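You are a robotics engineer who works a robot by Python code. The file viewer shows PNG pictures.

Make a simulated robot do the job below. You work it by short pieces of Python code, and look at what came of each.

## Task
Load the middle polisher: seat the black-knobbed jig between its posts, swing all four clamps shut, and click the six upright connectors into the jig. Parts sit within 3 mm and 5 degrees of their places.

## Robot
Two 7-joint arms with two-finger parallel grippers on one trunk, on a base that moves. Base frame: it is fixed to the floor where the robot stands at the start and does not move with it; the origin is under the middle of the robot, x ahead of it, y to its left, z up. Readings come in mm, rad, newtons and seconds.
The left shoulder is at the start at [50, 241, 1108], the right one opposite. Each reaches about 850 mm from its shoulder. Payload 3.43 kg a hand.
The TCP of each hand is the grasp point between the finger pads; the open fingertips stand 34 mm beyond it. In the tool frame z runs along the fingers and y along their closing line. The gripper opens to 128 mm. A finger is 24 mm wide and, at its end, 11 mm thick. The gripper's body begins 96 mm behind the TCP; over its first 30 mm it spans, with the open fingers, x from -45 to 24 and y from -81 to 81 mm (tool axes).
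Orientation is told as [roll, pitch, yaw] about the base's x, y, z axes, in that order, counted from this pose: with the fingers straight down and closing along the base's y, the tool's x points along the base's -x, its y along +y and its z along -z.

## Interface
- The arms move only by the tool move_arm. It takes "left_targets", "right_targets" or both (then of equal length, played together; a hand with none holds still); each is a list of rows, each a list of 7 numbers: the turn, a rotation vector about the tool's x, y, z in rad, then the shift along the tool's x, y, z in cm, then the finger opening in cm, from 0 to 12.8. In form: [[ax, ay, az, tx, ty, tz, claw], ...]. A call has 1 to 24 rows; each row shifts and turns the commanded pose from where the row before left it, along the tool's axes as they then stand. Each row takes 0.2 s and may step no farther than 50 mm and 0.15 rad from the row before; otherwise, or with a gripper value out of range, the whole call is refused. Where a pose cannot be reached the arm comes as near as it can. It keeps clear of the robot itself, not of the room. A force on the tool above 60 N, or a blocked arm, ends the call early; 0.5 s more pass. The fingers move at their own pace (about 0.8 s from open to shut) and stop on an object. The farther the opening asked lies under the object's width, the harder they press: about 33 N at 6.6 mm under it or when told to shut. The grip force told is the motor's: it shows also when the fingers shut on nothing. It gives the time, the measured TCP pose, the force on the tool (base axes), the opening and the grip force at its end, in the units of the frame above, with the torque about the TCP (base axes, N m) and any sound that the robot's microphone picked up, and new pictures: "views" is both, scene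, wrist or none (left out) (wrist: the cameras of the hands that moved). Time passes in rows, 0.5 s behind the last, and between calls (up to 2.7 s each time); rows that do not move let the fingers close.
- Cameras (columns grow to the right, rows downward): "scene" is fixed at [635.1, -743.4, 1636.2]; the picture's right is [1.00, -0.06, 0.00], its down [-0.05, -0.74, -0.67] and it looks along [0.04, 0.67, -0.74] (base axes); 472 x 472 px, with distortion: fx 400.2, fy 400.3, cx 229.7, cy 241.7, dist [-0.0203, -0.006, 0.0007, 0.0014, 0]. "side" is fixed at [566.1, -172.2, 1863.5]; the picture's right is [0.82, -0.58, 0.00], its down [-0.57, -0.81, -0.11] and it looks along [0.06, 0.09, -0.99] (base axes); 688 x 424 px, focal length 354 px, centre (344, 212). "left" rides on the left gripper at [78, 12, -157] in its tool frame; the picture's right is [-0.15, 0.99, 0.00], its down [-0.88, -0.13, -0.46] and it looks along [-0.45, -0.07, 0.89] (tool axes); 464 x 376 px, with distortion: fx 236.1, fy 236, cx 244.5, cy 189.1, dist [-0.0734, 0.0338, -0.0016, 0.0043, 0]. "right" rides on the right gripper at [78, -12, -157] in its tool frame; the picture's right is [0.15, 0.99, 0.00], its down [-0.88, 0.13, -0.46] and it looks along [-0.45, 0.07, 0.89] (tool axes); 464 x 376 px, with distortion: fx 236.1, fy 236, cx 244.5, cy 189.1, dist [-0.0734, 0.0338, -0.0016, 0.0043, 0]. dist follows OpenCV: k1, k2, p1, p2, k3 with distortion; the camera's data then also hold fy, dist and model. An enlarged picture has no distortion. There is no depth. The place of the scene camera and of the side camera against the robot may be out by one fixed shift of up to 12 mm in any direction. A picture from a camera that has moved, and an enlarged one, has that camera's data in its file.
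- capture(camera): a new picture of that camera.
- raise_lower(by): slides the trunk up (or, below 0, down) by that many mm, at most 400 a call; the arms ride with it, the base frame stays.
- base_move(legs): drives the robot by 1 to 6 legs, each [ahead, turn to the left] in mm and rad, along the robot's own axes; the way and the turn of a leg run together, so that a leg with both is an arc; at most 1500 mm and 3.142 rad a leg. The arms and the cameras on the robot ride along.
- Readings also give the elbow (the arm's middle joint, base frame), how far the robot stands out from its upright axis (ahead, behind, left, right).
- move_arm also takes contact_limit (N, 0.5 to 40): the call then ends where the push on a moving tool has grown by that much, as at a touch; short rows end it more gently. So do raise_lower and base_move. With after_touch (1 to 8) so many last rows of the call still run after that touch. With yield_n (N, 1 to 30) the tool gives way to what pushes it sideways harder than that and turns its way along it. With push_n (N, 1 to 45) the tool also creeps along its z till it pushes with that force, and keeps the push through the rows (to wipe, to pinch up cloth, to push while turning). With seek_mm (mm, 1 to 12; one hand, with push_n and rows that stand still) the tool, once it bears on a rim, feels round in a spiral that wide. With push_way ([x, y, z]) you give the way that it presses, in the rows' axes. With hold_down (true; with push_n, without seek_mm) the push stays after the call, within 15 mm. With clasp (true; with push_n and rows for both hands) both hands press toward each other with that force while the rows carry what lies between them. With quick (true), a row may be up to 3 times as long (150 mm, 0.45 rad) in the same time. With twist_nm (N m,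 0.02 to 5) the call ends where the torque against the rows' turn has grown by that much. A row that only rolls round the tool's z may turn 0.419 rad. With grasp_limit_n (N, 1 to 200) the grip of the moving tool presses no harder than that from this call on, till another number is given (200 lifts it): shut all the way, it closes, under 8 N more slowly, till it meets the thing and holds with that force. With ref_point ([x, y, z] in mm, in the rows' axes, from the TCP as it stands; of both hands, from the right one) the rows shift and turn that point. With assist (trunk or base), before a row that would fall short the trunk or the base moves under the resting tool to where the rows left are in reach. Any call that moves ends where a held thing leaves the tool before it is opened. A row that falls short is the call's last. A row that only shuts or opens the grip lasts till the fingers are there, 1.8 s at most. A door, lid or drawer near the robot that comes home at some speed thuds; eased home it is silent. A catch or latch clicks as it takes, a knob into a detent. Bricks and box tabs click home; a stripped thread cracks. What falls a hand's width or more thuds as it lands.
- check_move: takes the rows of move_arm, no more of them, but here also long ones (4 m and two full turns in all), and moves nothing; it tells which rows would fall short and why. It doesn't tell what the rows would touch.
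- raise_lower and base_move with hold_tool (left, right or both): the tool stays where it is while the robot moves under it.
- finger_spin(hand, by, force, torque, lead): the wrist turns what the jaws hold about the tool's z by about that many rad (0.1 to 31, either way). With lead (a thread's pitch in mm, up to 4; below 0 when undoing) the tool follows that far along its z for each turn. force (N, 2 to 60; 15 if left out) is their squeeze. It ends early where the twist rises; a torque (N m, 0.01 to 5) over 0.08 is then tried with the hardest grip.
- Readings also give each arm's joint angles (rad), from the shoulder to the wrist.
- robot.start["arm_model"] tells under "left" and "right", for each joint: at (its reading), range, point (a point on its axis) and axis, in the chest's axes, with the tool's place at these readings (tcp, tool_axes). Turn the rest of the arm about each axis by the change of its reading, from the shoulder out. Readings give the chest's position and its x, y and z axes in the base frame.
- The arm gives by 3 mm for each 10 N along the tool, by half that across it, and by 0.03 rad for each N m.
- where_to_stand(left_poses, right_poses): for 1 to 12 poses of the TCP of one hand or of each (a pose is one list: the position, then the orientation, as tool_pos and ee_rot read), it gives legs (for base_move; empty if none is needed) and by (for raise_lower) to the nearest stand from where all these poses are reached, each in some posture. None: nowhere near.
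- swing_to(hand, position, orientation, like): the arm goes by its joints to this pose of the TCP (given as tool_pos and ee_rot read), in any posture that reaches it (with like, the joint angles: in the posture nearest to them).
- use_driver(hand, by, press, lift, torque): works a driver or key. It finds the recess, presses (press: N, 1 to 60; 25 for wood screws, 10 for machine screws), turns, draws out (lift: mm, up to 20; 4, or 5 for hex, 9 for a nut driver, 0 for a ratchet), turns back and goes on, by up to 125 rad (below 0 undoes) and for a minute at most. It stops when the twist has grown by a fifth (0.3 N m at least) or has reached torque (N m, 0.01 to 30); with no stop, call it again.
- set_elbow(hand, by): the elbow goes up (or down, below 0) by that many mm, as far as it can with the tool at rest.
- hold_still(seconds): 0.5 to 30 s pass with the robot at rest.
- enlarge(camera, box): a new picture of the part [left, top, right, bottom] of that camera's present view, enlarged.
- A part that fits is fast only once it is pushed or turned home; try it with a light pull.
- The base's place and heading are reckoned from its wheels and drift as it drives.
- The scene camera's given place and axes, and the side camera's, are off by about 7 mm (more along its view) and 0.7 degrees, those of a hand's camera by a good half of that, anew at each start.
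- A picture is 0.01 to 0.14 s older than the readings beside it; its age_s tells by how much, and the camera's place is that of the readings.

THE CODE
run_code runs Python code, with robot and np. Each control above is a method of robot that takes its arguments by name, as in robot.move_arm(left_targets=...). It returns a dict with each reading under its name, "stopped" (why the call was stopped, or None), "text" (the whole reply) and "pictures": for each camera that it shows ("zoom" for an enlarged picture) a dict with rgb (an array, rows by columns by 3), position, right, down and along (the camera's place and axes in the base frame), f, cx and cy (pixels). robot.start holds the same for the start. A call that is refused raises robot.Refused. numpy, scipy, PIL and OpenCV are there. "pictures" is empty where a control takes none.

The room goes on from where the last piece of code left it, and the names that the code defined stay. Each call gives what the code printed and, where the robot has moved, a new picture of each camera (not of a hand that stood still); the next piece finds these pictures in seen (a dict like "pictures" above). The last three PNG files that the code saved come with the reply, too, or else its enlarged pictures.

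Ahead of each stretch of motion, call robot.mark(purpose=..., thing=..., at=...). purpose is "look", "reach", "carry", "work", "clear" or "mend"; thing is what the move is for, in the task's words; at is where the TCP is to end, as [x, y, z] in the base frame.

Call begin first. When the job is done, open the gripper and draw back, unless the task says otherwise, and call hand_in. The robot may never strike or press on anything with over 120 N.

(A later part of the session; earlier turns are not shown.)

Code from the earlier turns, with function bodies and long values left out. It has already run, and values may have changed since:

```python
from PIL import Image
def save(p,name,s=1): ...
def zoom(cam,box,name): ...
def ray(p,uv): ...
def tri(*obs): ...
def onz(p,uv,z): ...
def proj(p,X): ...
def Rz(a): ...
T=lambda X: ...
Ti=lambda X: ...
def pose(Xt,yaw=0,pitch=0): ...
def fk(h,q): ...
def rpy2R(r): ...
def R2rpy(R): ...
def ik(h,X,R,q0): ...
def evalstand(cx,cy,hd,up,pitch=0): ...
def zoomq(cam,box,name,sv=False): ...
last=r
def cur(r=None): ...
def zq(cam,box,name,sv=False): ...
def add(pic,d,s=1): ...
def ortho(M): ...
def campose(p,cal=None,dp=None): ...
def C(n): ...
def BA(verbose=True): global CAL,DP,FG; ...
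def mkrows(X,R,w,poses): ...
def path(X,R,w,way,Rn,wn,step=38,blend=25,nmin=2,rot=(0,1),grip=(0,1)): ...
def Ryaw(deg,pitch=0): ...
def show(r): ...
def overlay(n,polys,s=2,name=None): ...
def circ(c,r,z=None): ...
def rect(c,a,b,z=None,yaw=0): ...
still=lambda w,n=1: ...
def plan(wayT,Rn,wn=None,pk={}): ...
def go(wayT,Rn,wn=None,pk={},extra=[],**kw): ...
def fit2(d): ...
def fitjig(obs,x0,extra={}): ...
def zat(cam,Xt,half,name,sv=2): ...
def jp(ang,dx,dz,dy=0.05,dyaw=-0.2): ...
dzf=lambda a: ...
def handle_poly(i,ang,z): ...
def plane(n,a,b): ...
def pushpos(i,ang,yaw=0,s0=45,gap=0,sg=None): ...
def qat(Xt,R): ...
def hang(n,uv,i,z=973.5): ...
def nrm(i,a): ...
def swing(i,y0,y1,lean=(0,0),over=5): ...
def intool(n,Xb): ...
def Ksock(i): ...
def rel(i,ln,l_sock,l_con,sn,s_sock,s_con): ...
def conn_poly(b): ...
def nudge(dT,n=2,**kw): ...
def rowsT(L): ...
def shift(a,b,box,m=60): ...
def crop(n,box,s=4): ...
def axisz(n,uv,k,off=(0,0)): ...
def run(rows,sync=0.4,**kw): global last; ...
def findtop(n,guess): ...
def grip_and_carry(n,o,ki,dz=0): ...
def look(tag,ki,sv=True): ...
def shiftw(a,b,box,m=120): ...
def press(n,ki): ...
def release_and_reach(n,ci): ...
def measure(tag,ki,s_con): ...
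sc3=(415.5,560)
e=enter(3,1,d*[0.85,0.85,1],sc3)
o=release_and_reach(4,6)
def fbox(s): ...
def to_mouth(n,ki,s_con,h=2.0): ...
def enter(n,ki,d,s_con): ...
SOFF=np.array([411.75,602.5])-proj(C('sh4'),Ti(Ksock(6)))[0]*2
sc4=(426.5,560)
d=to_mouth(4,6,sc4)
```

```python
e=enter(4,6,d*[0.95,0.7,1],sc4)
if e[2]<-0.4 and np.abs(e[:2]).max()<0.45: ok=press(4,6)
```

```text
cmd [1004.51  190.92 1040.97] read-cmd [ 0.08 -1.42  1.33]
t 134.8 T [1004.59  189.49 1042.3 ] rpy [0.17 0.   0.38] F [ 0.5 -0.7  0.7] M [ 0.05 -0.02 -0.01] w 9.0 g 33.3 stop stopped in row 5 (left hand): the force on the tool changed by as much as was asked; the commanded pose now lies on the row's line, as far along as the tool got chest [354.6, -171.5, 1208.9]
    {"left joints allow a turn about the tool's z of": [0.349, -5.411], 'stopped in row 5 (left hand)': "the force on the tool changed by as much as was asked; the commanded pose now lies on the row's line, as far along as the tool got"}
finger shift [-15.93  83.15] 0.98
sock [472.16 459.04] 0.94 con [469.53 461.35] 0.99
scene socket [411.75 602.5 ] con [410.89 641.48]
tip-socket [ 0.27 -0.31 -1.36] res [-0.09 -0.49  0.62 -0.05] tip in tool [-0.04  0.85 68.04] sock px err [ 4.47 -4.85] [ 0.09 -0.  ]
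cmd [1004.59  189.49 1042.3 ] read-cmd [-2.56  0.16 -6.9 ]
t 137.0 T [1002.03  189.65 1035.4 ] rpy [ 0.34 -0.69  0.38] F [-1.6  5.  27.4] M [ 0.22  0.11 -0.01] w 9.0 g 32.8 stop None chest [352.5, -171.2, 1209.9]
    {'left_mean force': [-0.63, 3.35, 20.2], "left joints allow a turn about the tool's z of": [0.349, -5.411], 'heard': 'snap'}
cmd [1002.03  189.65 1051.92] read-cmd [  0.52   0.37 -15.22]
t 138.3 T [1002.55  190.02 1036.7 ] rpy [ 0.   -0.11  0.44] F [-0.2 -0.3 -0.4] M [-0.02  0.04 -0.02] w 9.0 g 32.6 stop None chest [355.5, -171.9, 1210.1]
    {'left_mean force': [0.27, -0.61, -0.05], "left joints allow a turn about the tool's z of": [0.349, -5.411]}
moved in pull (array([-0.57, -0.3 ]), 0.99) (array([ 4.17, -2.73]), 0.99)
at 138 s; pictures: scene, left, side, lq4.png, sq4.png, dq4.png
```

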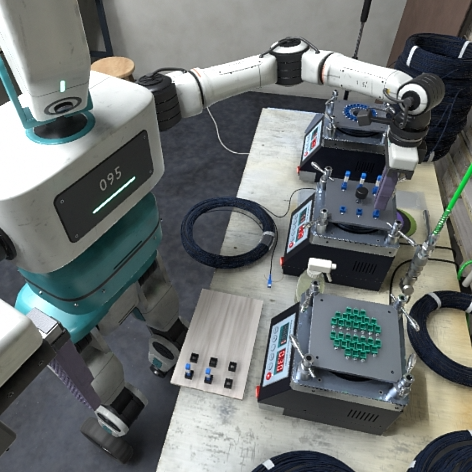

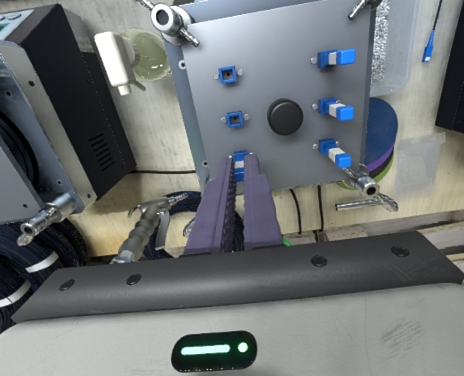

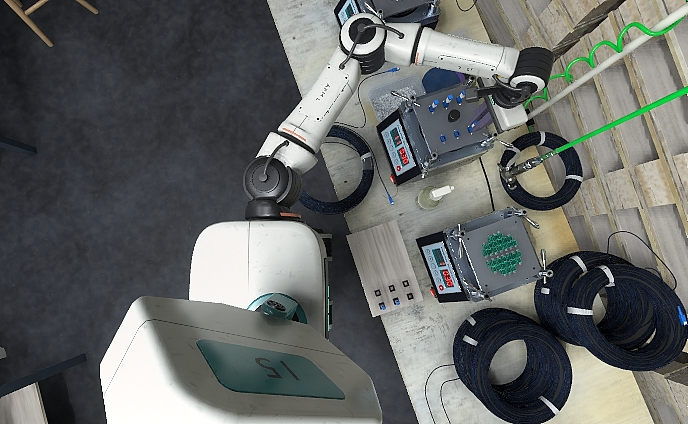

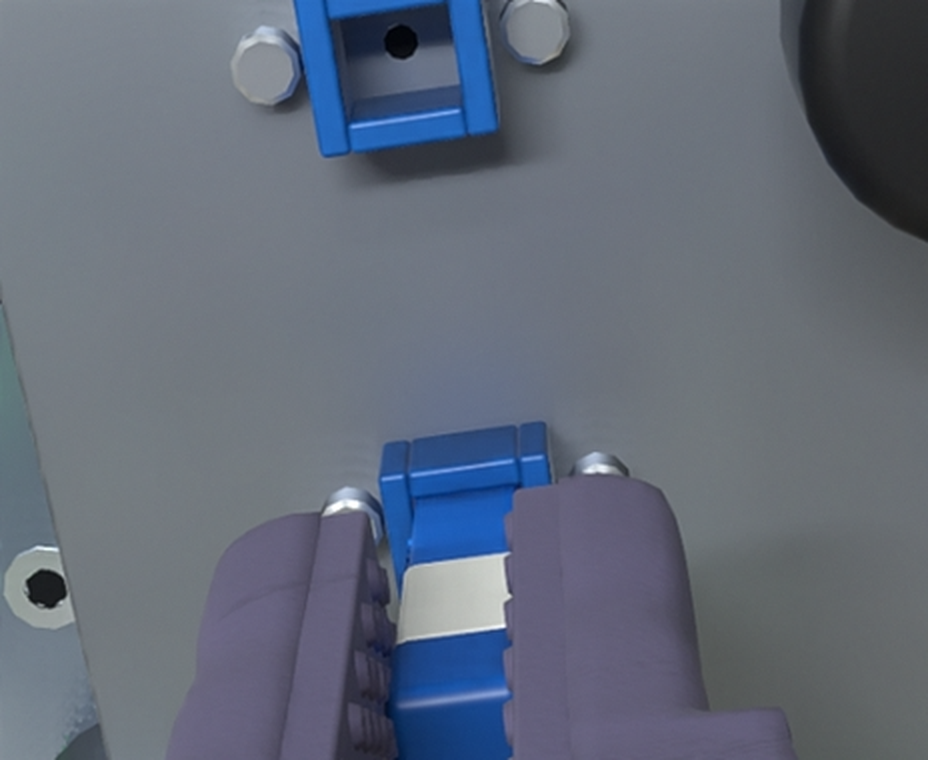

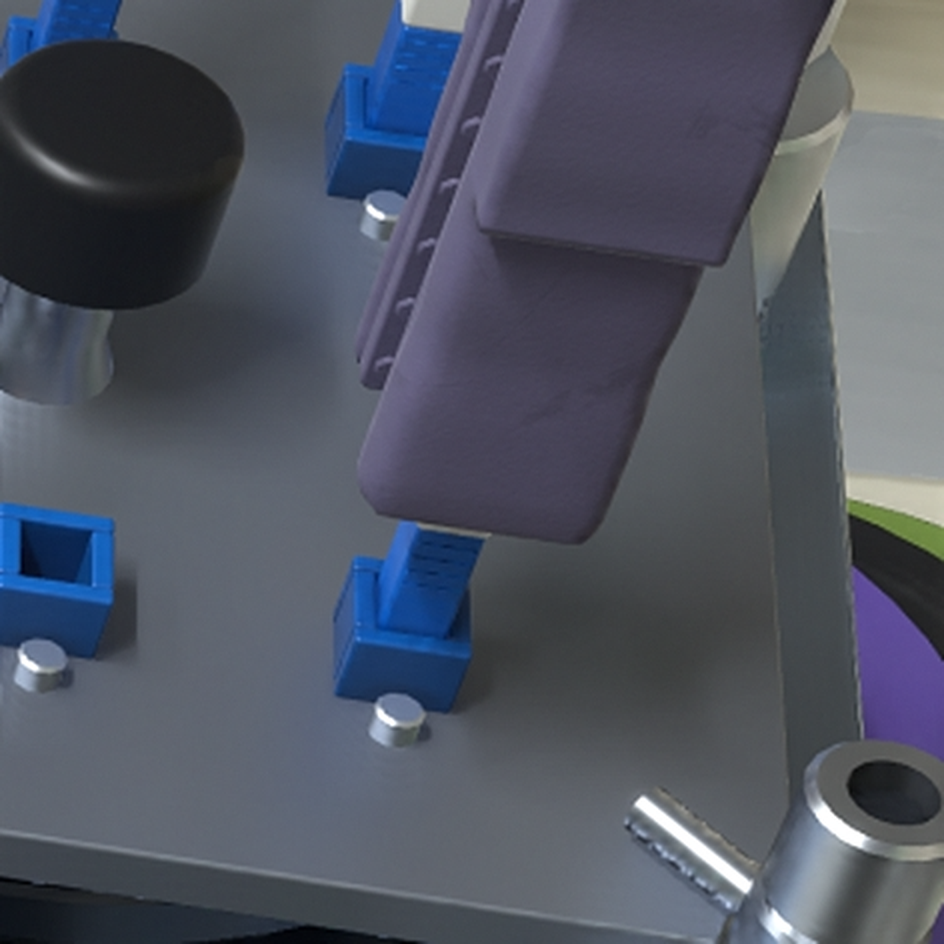

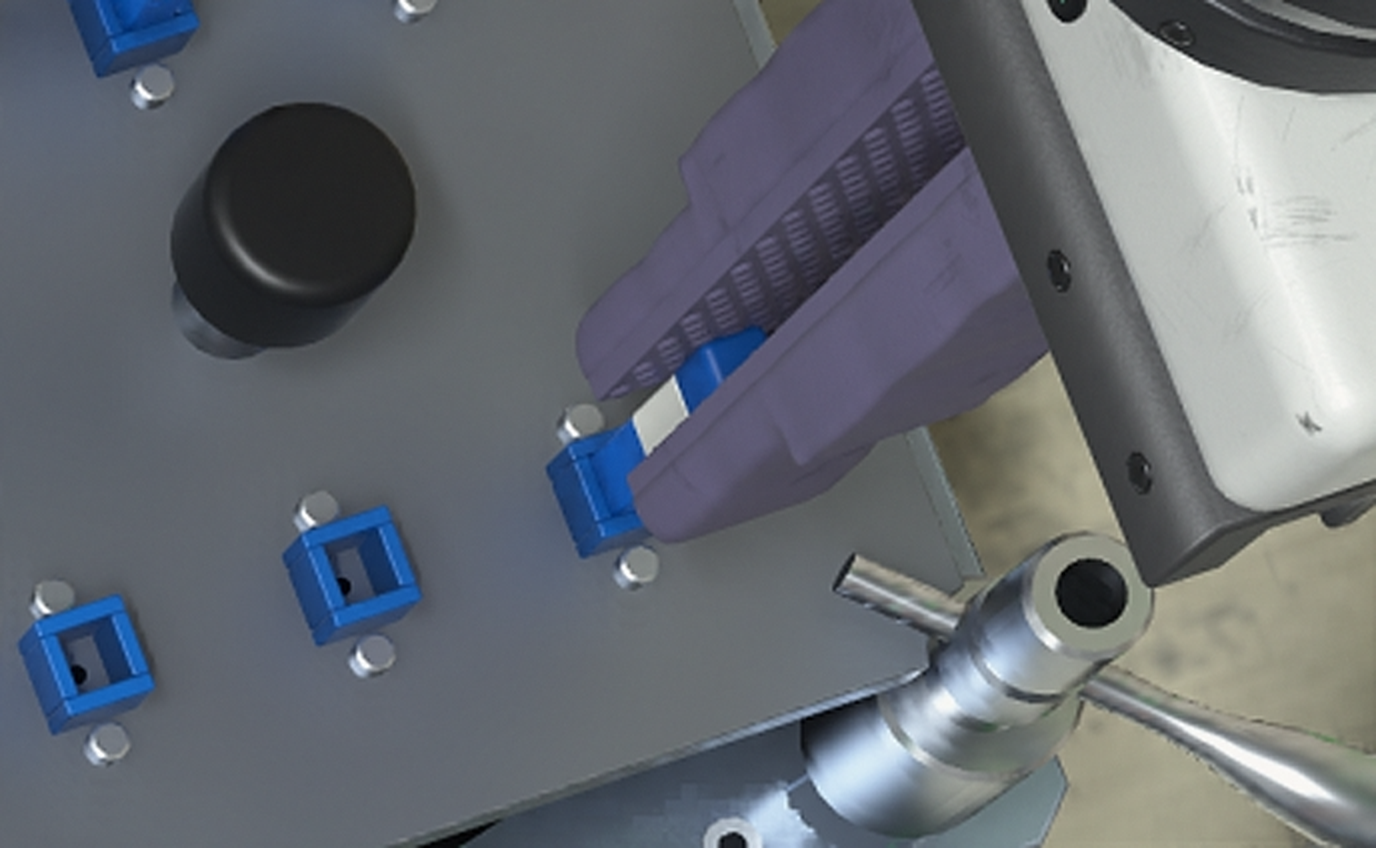

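```python
def pull_more(n,ki):
    f=last['left_mean force'][2]
    if f>-2: run(rowsT([[0,0,(f+4)/1.7]])+still(0,2))
    look('r%d'%n,ki,False);m=shiftw('lp%dx'%n,'lr%d'%n,(360,400,630,480));print('moved',m)
    return last['left_mean force'][2]<-1.8 and abs(m[0][1])<2
if pull_more(4,6):
    o=release_and_reach(5,5)
    if o is not None and np.abs(o[:2]).max()<2.5: grip_and_carry(5,o+[0.3,0,0],5)
```

```text
cmd [1002.55  190.02 1039.02] read-cmd [ 0.16  0.15 -2.22]
t 139.0 T [1002.71  190.17 1036.8 ] rpy [-0.11  0.    0.44] F [-0.3 -1.2 -5.8] M [-0.07  0.04 -0.02] w 9.0 g 33.1 stop None chest [355.8, -171.9, 1210.1]
    {'left_mean force': [-0.06, -0.81, -5.27], "left joints allow a turn about the tool's z of": [0.349, -5.411]}
moved (array([-0.91, -0.46]), 0.99)
cmd [1002.61  190.08 1038.13] read-cmd [ 0.22  0.03 -1.03]
t 140.2 T [1002.84  190.11 1037.1 ] rpy [-0.23  0.    0.38] F [ 1.  -1.1 -0.6] M [ 0.   -0.01 -0.01] w 22.0 g 0.2 stop None chest [355.4, -171.9, 1210.2]
    {'left_mean force': [-0.45, 0.23, -0.24], "left joints allow a turn about the tool's z of": [0.349, -5.411]}
cmd [ 698.32 -196.55  849.8 ] read-cmd [ 0.89 -0.32  1.9 ]
t 144.9 T [ 699.21 -196.87  851.7 ] rpy [-0.17 -0.17 -0.02] F [-0.2  0.   0. ] M [ 0.03  0.02 -0.02] w 22.0 g 0.0 stop None chest [355.8, -171.0, 1209.3]
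    {"left joints allow a turn about the tool's z of": [1.745, -4.538]}
top [ 699.32 -197.25  807.4 ] in tool [ 0.02 -0.25 44.3 ] score 594
cmd [ 698.51 -196.81  825.52] read-cmd [0.3  0.23 1.08]
t 145.8 T [ 698.81 -196.58  826.6 ] rpy [-0.17 -0.17 -0.02] F [-0.2  0.4  0.4] M [-0.02 -0.05 -0.03] w 22.0 g 0.0 stop None chest [355.9, -171.0, 1209.3]
    {"left joints allow a turn about the tool's z of": [1.92, -4.538]}
top [ 699.02 -196.85  807.4 ] in tool [-0.16 -0.22 19.2 ] score 669
cmd [ 698.63 -196.64  825.95] read-cmd [0.05 0.12 0.65]
t 147.2 T [ 698.68 -196.51  826.6 ] rpy [-0.17 -0.17 -0.02] F [ 0.3 -0.5  0.4] M [-0.02  0.03  0.02] w 8.8 g 33.0 stop None chest [355.8, -171.0, 1209.3]
    {'left_mean force': [-0.2, -0.11, -0.06], "left joints allow a turn about the tool's z of": [1.92, -4.538]}
cmd [ 966.5   190.49 1053.  ] read-cmd [-1.12  0.72 -0.6 ]
t 152.1 T [ 965.38  191.2  1052.4 ] rpy [-0.11 -0.06  0.5 ] F [0.5 0.8 0. ] M [ 0.03 -0.02  0.01] w 8.8 g 33.5 stop None chest [355.2, -170.9, 1211.0]
    {"left joints allow a turn about the tool's z of": [0.524, -5.411]}
at 152 s; pictures: scene, left, side, lh5.png, sh5.png, dh5.png
```

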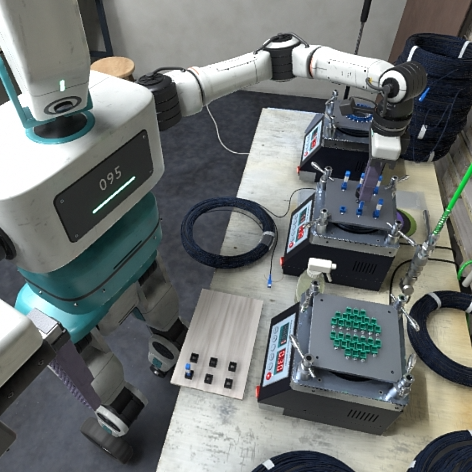

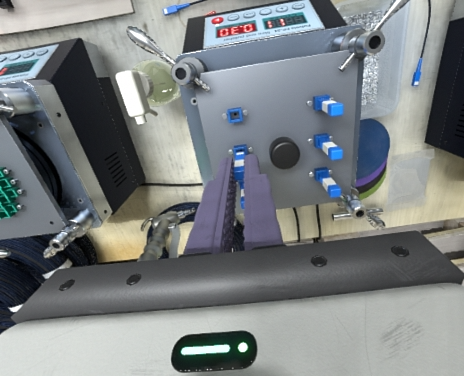

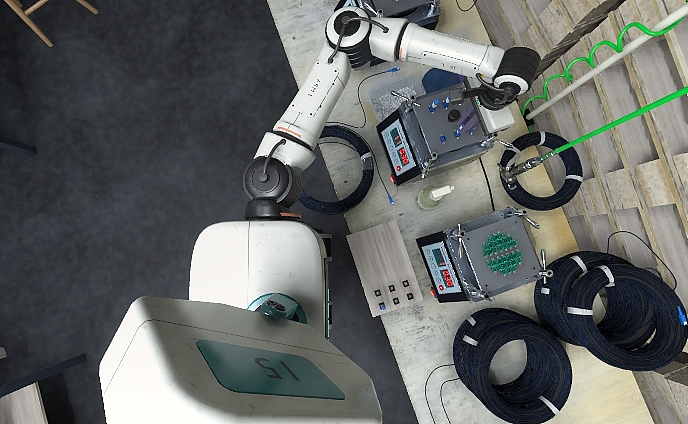

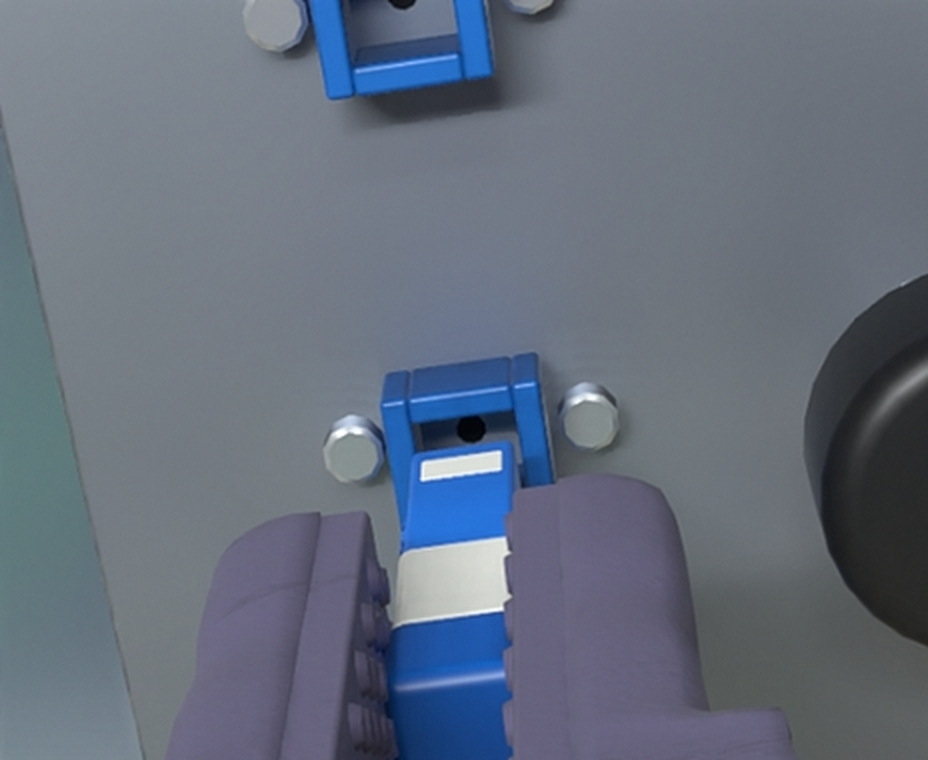

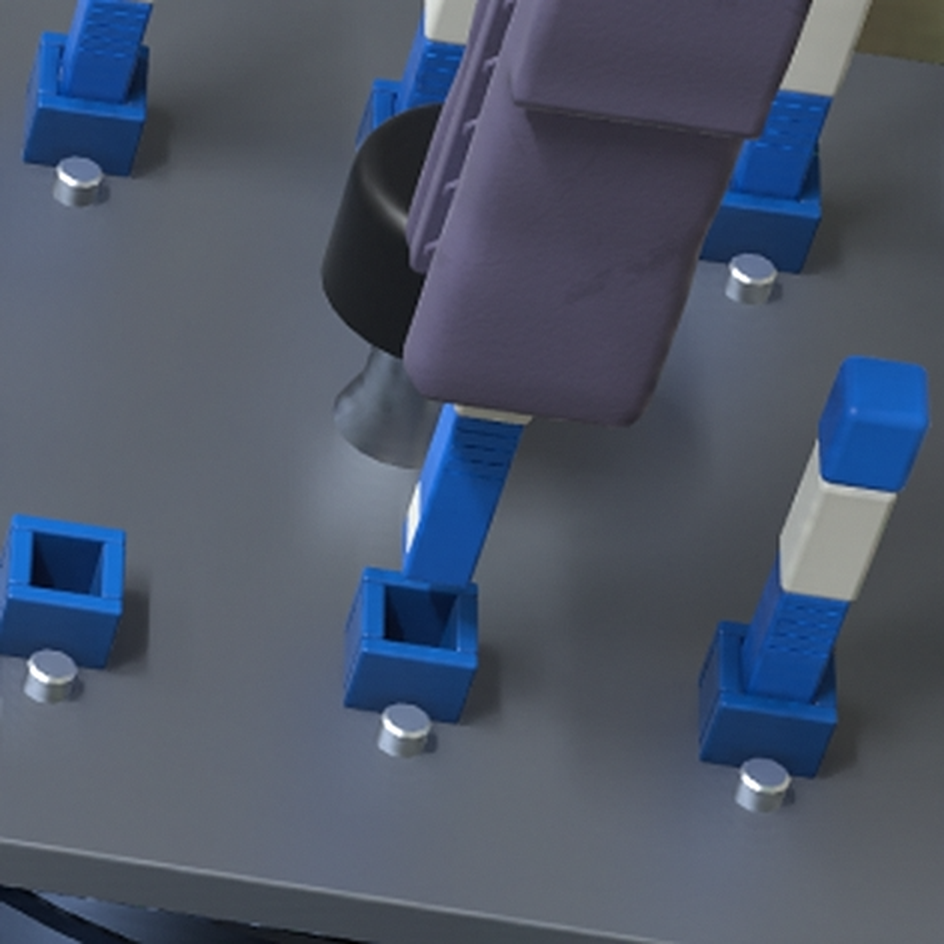

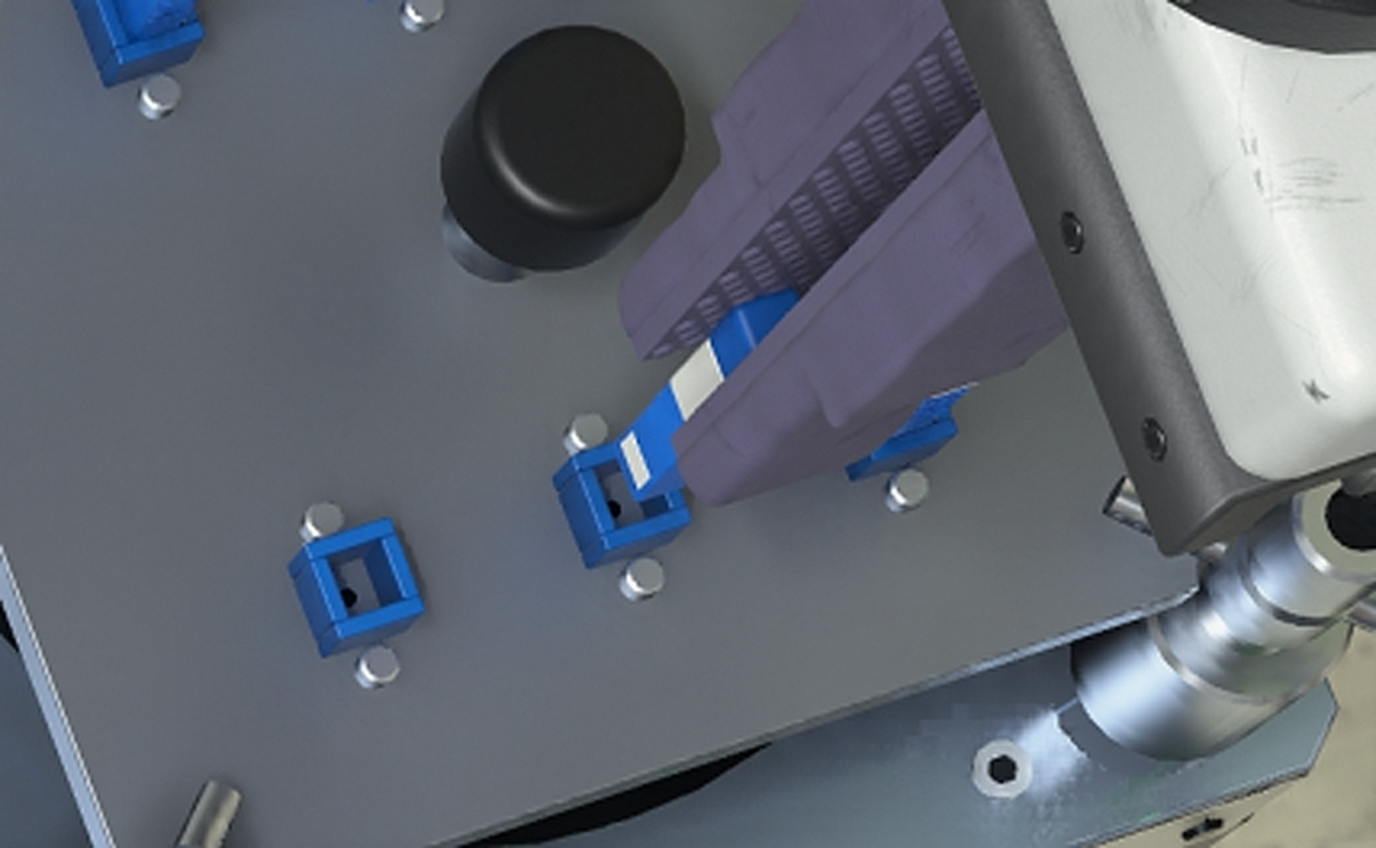

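```python
def fbox(s): u,v=s;return (u-5,v-205,u+225,v-115)
sc5=(436.5,583);d=to_mouth(5,5,sc5)
```

```text
sock [465.93 415.58] 0.97 con [463.39 446.94] 1.0
scene socket [419.03 612.14] con (436.5, 583)
tip-socket [-0.22 -0.05  8.51] res [ 0.13  0.58 -0.73  0.08] tip in tool [-0.69 -0.63 68.27] sock px err [-5.94 17.41] [ 0.09 -0.  ]
cmd [ 965.79  191.1  1046.01] read-cmd [2.11 1.08 0.29]
t 153.1 T [ 967.9   192.19 1046.3 ] rpy [-0.11 -0.06  0.5 ] F [0.  0.6 0.1] M [-0.02 -0.01 -0.02] w 8.8 g 33.0 stop None chest [355.2, -170.9, 1211.0]
    {"left joints allow a turn about the tool's z of": [0.524, -5.411]}
finger shift [-14.31  41.69] 0.97
sock [453.94 439.02] 0.95 con [463.47 446.94] 1.0
scene socket [419.03 612.14] con [422.47 623.86]
tip-socket [-0.01  0.81  1.6 ] res [ 0.04  0.19 -0.24  0.02] tip in tool [ 1.63 -0.73 69.08] sock px err [-11.15 -11.59] [ 0.09 -0.  ]
at 153 s; pictures: scene, left, side, c.png
```

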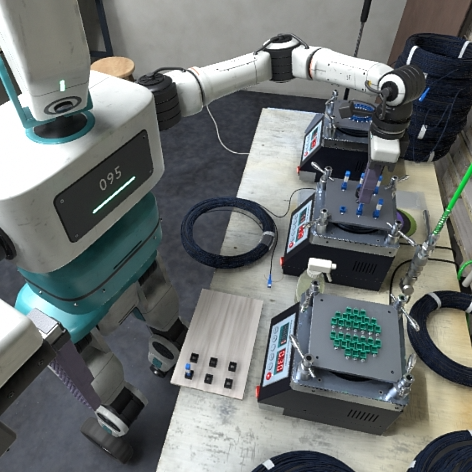

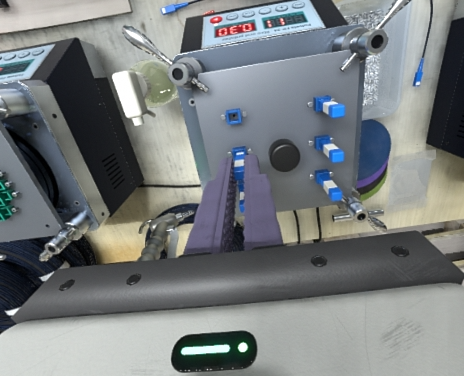

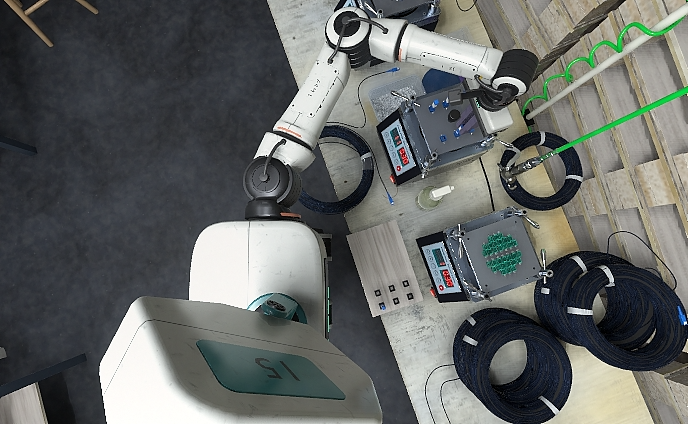

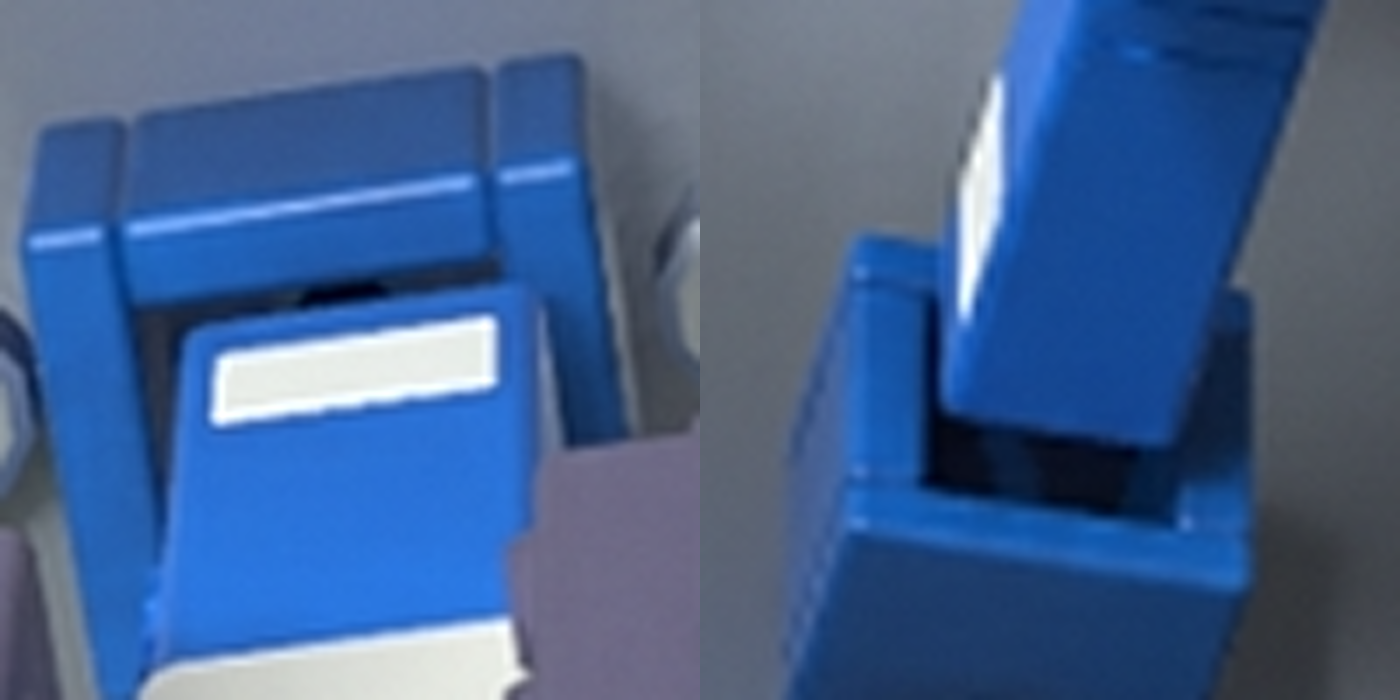

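```python
e=enter(5,5,d*[0.95,0.85,1],sc5);ok=False
if e[2]<-0.4 and np.abs(e[:2]).max()<0.45: ok=press(5,5)
if ok: print('holds',pull_more(5,5))
```

```text
cmd [ 966.65  190.84 1041.33] read-cmd [-0.39  0.21  2.67]
t 154.4 T [ 966.26  191.06 1044.  ] rpy [ 0.   -0.17  0.5 ] F [-0.2  1.2  4.3] M [ 0.04 -0.02  0.  ] w 8.8 g 33.4 stop None chest [354.8, -170.8, 1211.1]
    {"left joints allow a turn about the tool's z of": [0.524, -5.411]}
finger shift [-19.15  68.88] 0.91
sock [465.47 443.96] 0.94 con [463.62 447.09] 0.99
scene socket [419.03 612.14] con [417.73 650.5 ]
tip-socket [ 0.32 -0.27 -1.32] res [-0.15 -0.68  0.87 -0.1 ] tip in tool [-0.2  -0.84 69.7 ] sock px err [-8.93  7.9 ] [ 0.09 -0.  ]
cmd [ 966.49  190.93 1042.4 ] read-cmd [-1.14 -0.67 -6.3 ]
t 156.5 T [ 965.36  190.26 1036.1 ] rpy [ 0.06 -0.74  0.5 ] F [-1.1  4.8 28.1] M [ 0.26  0.09 -0.02] w 8.8 g 33.1 stop None chest [353.7, -169.4, 1210.8]
    {'left_mean force': [0.08, 3.82, 21.25], "left joints allow a turn about the tool's z of": [0.524, -5.411], 'heard': 'snap'}
cmd [ 965.36  190.26 1053.  ] read-cmd [  2.15   0.14 -17.5 ]
t 157.8 T [ 967.51  190.39 1035.5 ] rpy [ 0.23 -0.23  0.5 ] F [ 0.5  0.5 -5.3] M [-0.01  0.04  0.  ] w 8.8 g 33.0 stop None chest [355.9, -169.8, 1209.5]
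    {'left_mean force': [0.34, 1.48, -2.71], "left joints allow a turn about the tool's z of": [0.524, -5.411]}
moved in pull (array([-0.6, -0.5]), 0.99) (array([4.34, 0.67]), 0.99)
moved (array([-0.59, -0.5 ]), 0.99)
holds True
at 158 s; pictures: scene, left, side, lq5.png, sq5.png, dq5.png
```

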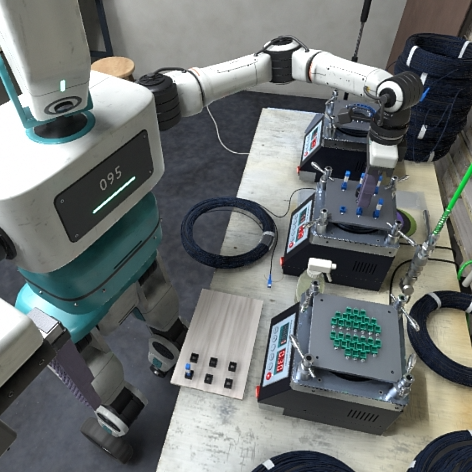

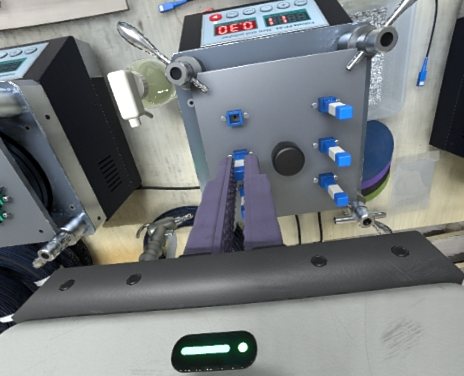

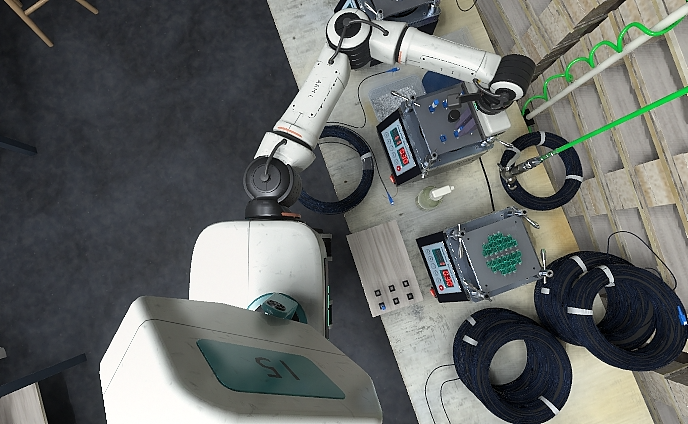

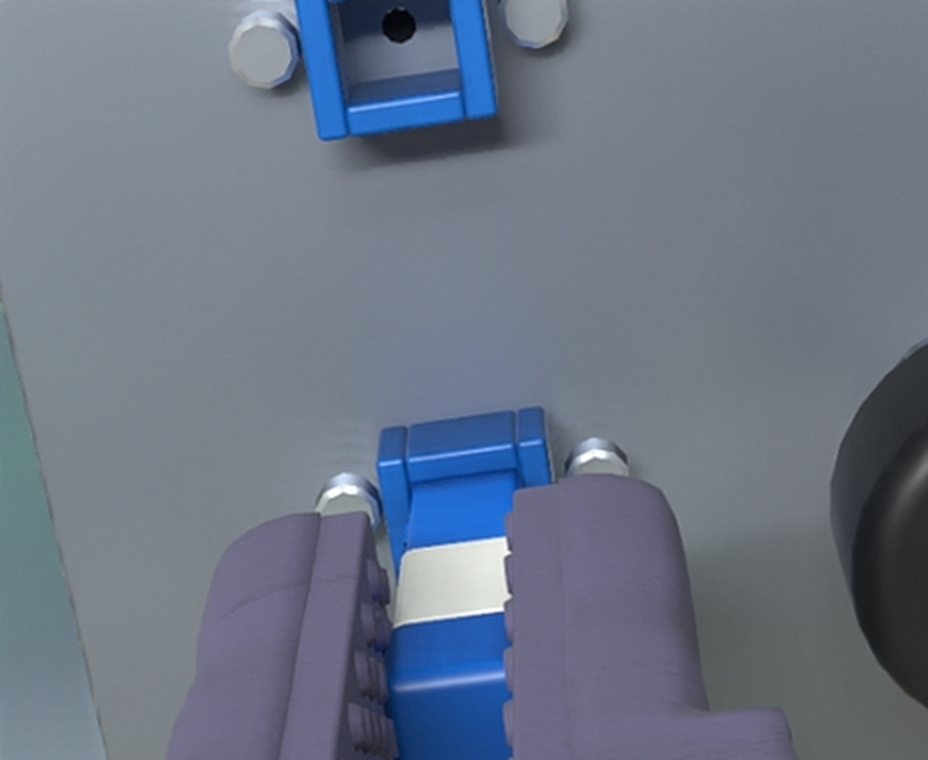

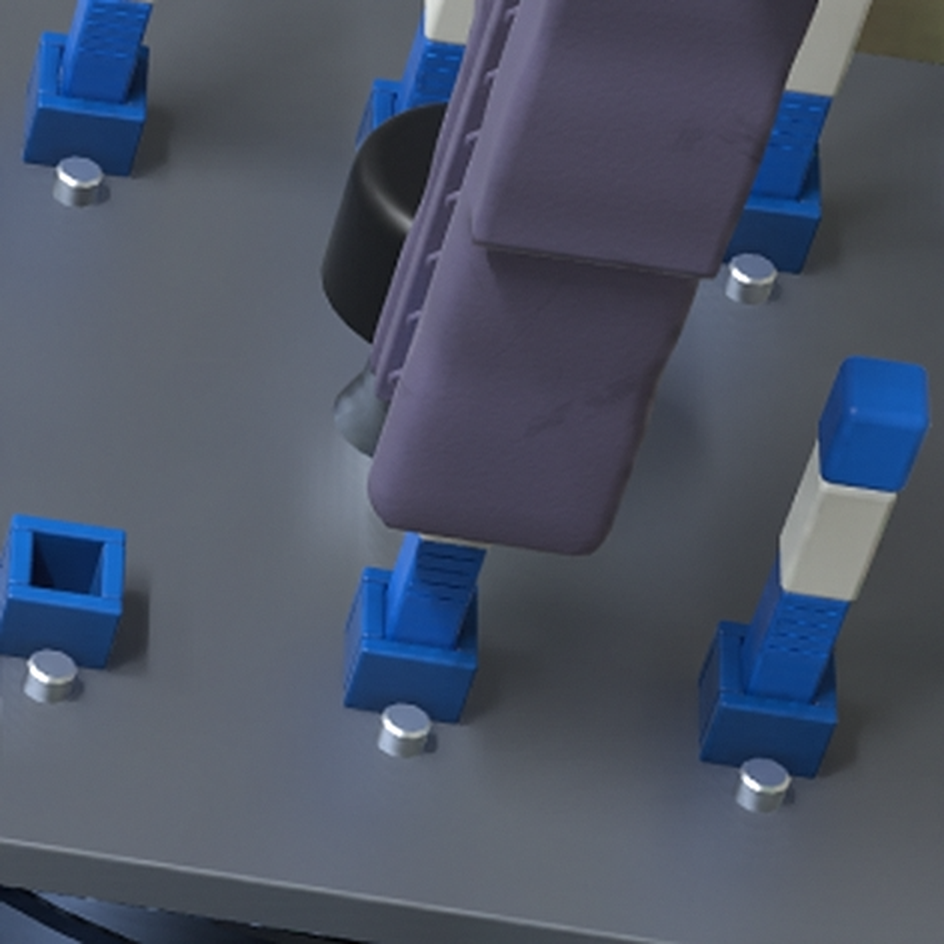

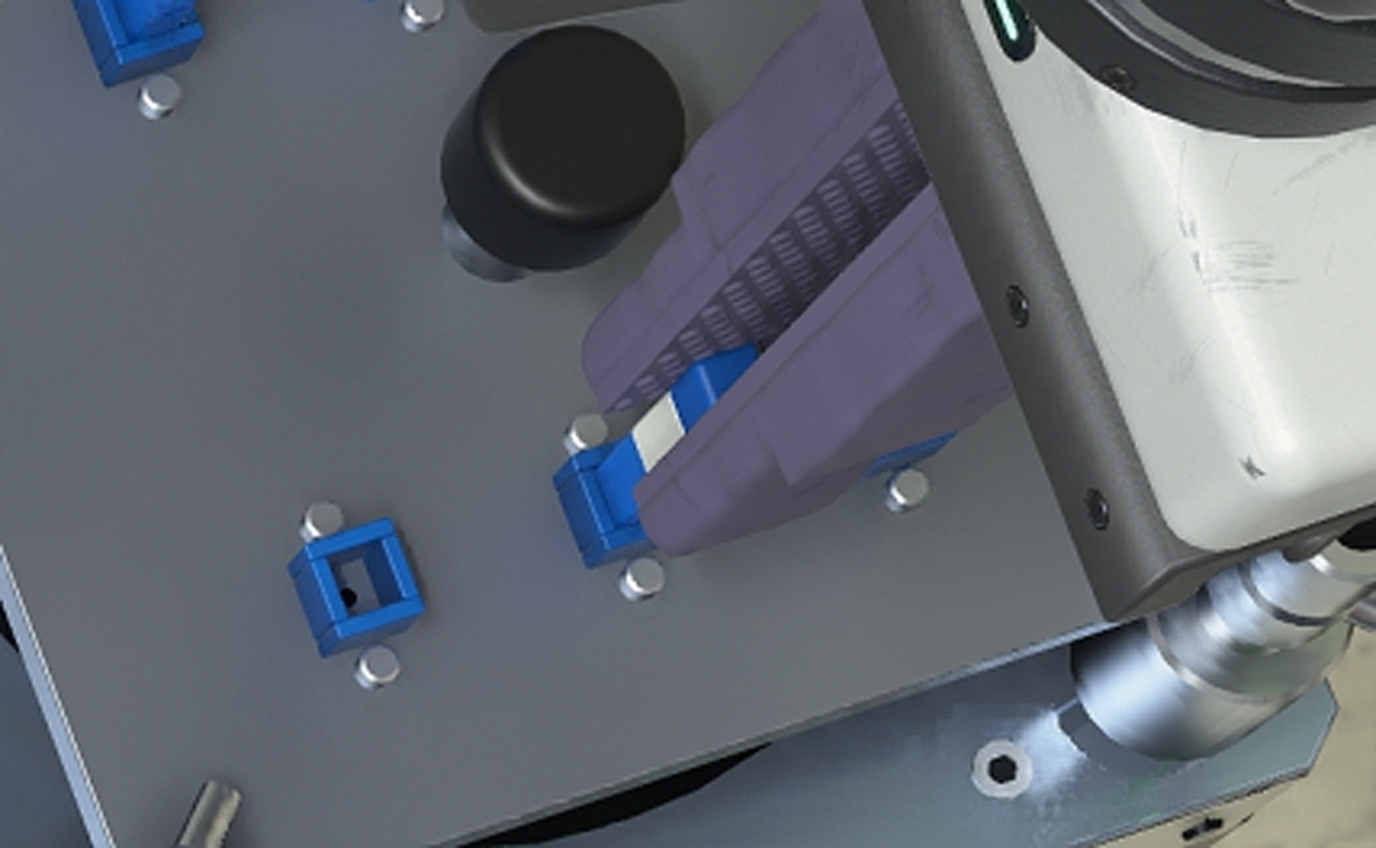

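```python
o=release_and_reach(6,4)
if o is not None and np.abs(o[:2]).max()<2.5: grip_and_carry(6,o+[0.3,0,0],4)
```

```text
cmd [ 967.51  190.39 1035.5 ] read-cmd [0.1  0.03 0.3 ]
t 159.2 T [ 967.61  190.42 1035.8 ] rpy [ 0.11 -0.34  0.5 ] F [-0.6  1.   0.1] M [ 0.01  0.   -0.02] w 21.5 g 0.0 stop None chest [355.5, -169.9, 1209.6]
    {'left_mean force': [-0.24, 0.23, -0.98], "left joints allow a turn about the tool's z of": [0.524, -5.411]}
cmd [ 653.49 -196.62  849.8 ] read-cmd [-0.44 -0.77  1.8 ]
t 163.9 T [ 653.05 -197.39  851.6 ] rpy [ 0.17 -0.11  0.1 ] F [-0.5 -0.1  0. ] M [ 0.    0.02 -0.01] w 21.5 g 0.0 stop None chest [355.5, -169.9, 1209.2]
    {"left joints allow a turn about the tool's z of": [1.92, -4.363]}
top [ 654.69 -196.72  807.4 ] in tool [-1.56  0.54 44.21] score 615
cmd [ 654.18 -196.41  825.53] read-cmd [-0.56  0.24 -0.43]
t 164.9 T [ 653.62 -196.17  825.1 ] rpy [ 0.17 -0.11  0.1 ] F [-0.6  0.1  0. ] M [ 0.03 -0.   -0.07] w 21.5 g 0.0 stop None chest [355.5, -169.9, 1209.2]
    {"left joints allow a turn about the tool's z of": [1.92, -4.363]}
top [ 653.59 -196.92  807.4 ] in tool [ 0.06 -0.8  17.7 ] score 673
cmd [ 653.95 -196.82  825.36] read-cmd [-0.53  0.58 -0.06]
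t 166.7 T [ 653.42 -196.23  825.3 ] rpy [ 0.17 -0.11  0.1 ] F [-0.2  0.4  0.7] M [0.02 0.02 0.  ] w 9.0 g 32.8 stop None chest [355.5, -169.9, 1209.2]
    {'left_mean force': [-0.58, -0.08, -0.48], "left joints allow a turn about the tool's z of": [1.92, -4.363]}
cmd [ 928.72  190.12 1053.  ] read-cmd [-0.22 -1.09  0.3 ]
t 171.4 T [ 928.5   189.03 1053.3 ] rpy [ 0.23 -0.11  0.38] F [-0.7 -0.5 -0.7] M [-0.02  0.    0.  ] w 9.0 g 32.8 stop None chest [355.5, -169.8, 1209.3]
    {"left joints allow a turn about the tool's z of": [0.698, -5.236]}
at 171 s; pictures: scene, left, side, lh6.png, sh6.png, dh6.png
```

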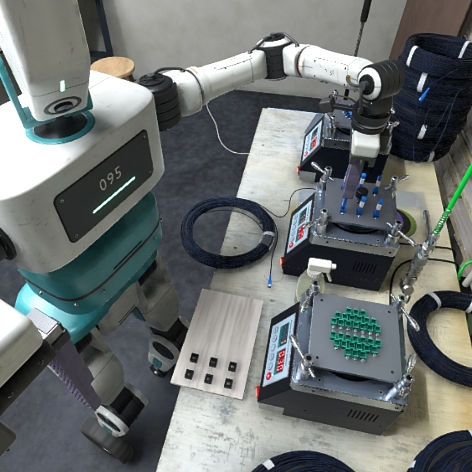

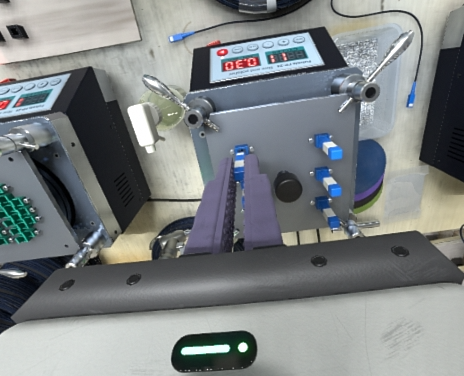

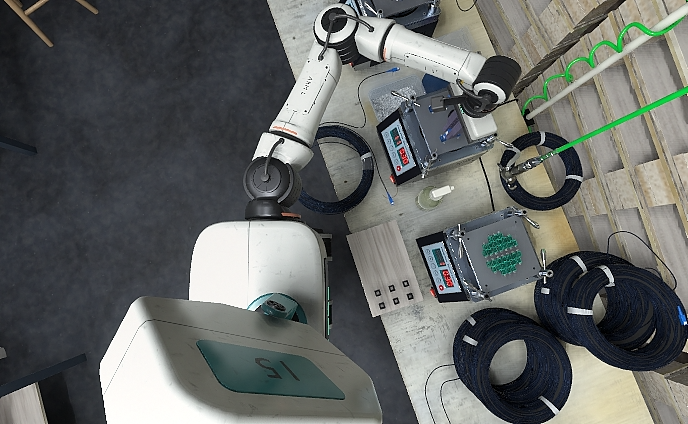

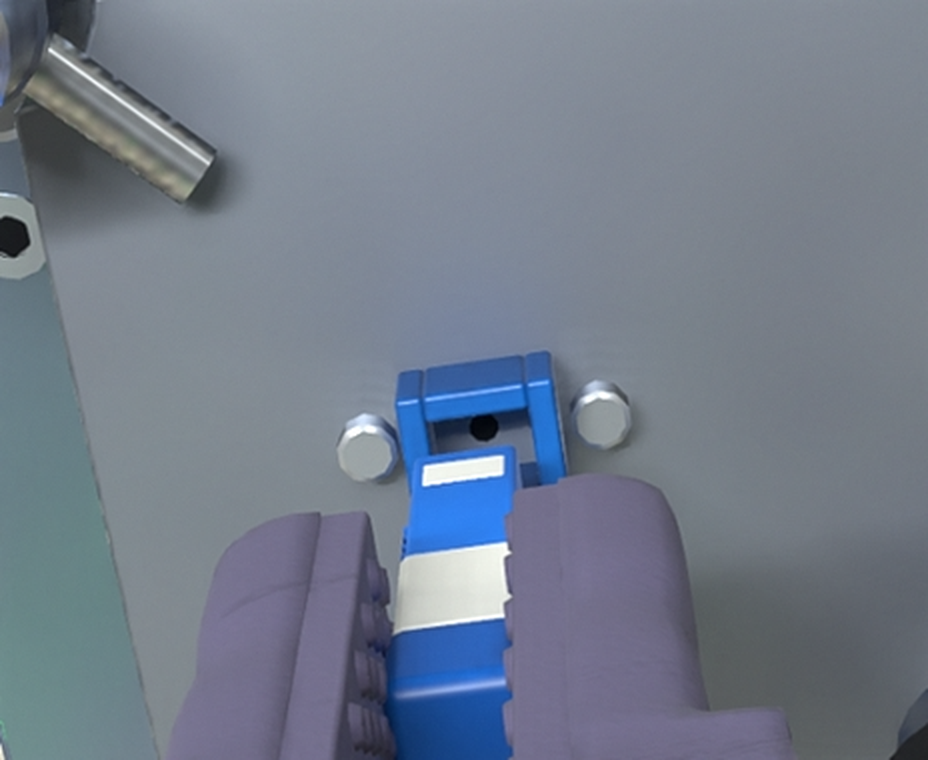

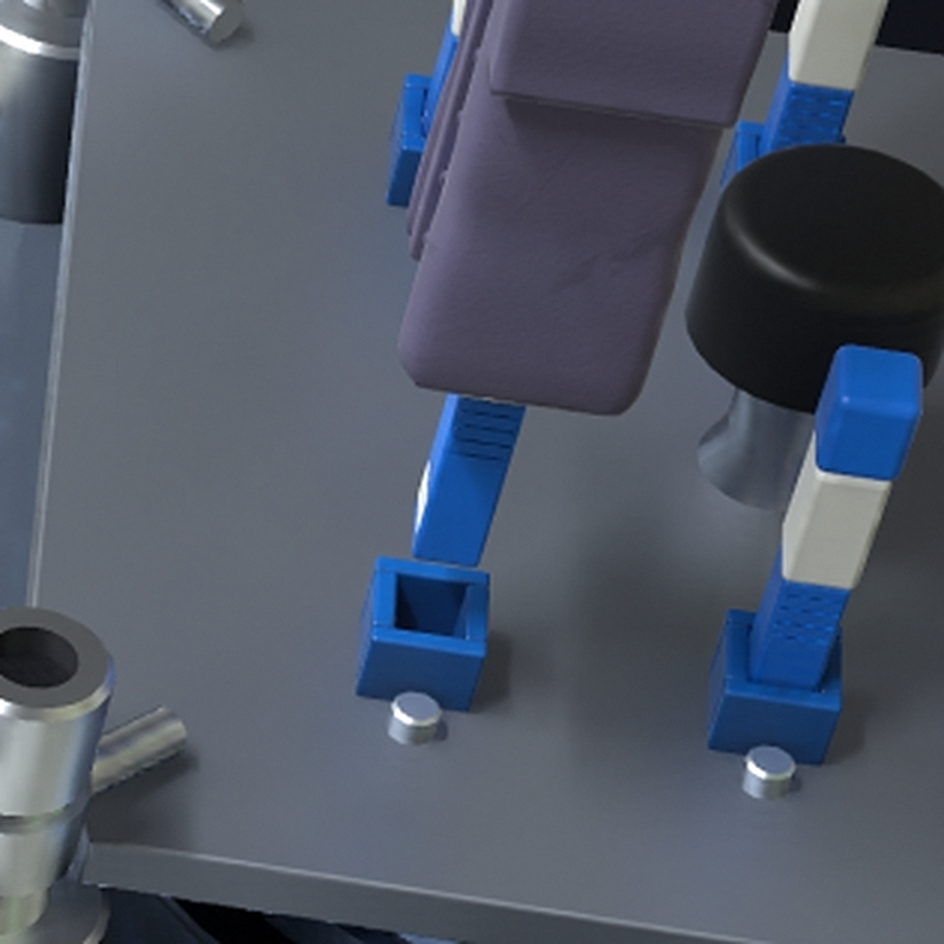

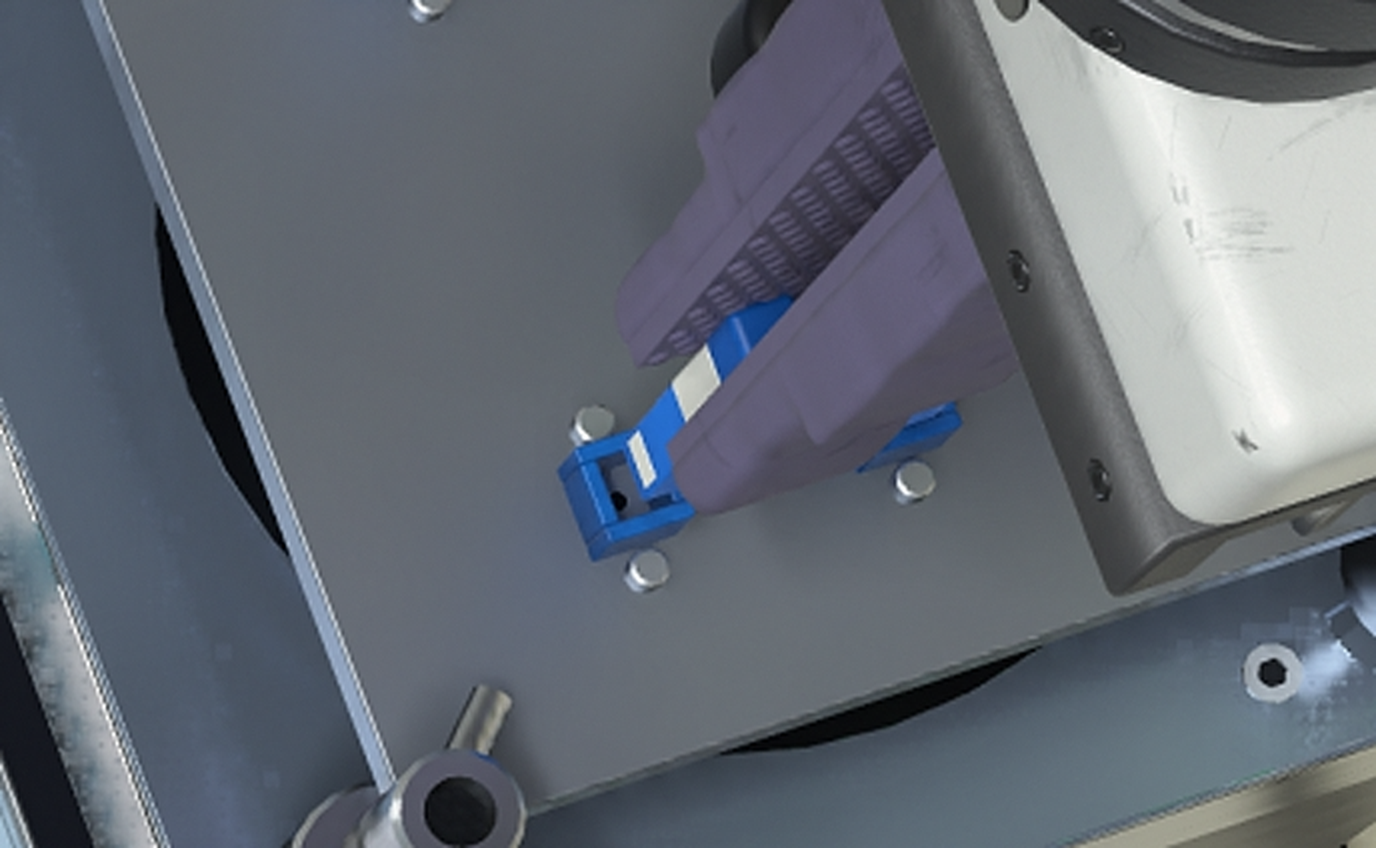

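```python
SOFF=np.mean([(378,557),(491,571),(487,648),(370,634)],0)-proj(C('sh6'),Ti(Ksock(4)))[0]*2;print(SOFF)
sc6=(445.5,561);d=to_mouth(6,4,sc6)
```

```text
[1.65 1.73]
sock [480.22 414.15] 0.99 con [465.64 451.37] 0.99
scene socket [431.5 602.5] con (445.5, 561)
tip-socket [-0.69 -1.05 11.13] res [ 0.11  0.38 -0.5   0.07] tip in tool [ 0.97 -0.22 66.55] sock px err [-6.74  0.29] [-1.65 -1.73]
cmd [ 929.13  190.14 1044.11] read-cmd [0.85 1.22 1.99]
t 172.3 T [ 929.99  191.36 1046.1 ] rpy [ 0.23 -0.11  0.38] F [-0.4 -1.   0.1] M [ 0.    0.02 -0.01] w 9.0 g 32.9 stop None chest [355.5, -169.9, 1209.3]
    {"left joints allow a turn about the tool's z of": [0.698, -5.236]}
finger shift [-7.68 60.09] 0.99
sock [463.61 432.65] 0.96 con [465.57 451.42] 0.99
scene socket [431.5 602.5] con [437.98 619.89]
tip-socket [0.69 0.03 1.63] res [-0.34 -1.25  1.65 -0.22] tip in tool [ 1.08 -1.48 68.84] sock px err [-20.94  -6.11] [-1.65 -1.73]
at 172 s; pictures: scene, left, side, c.png
```

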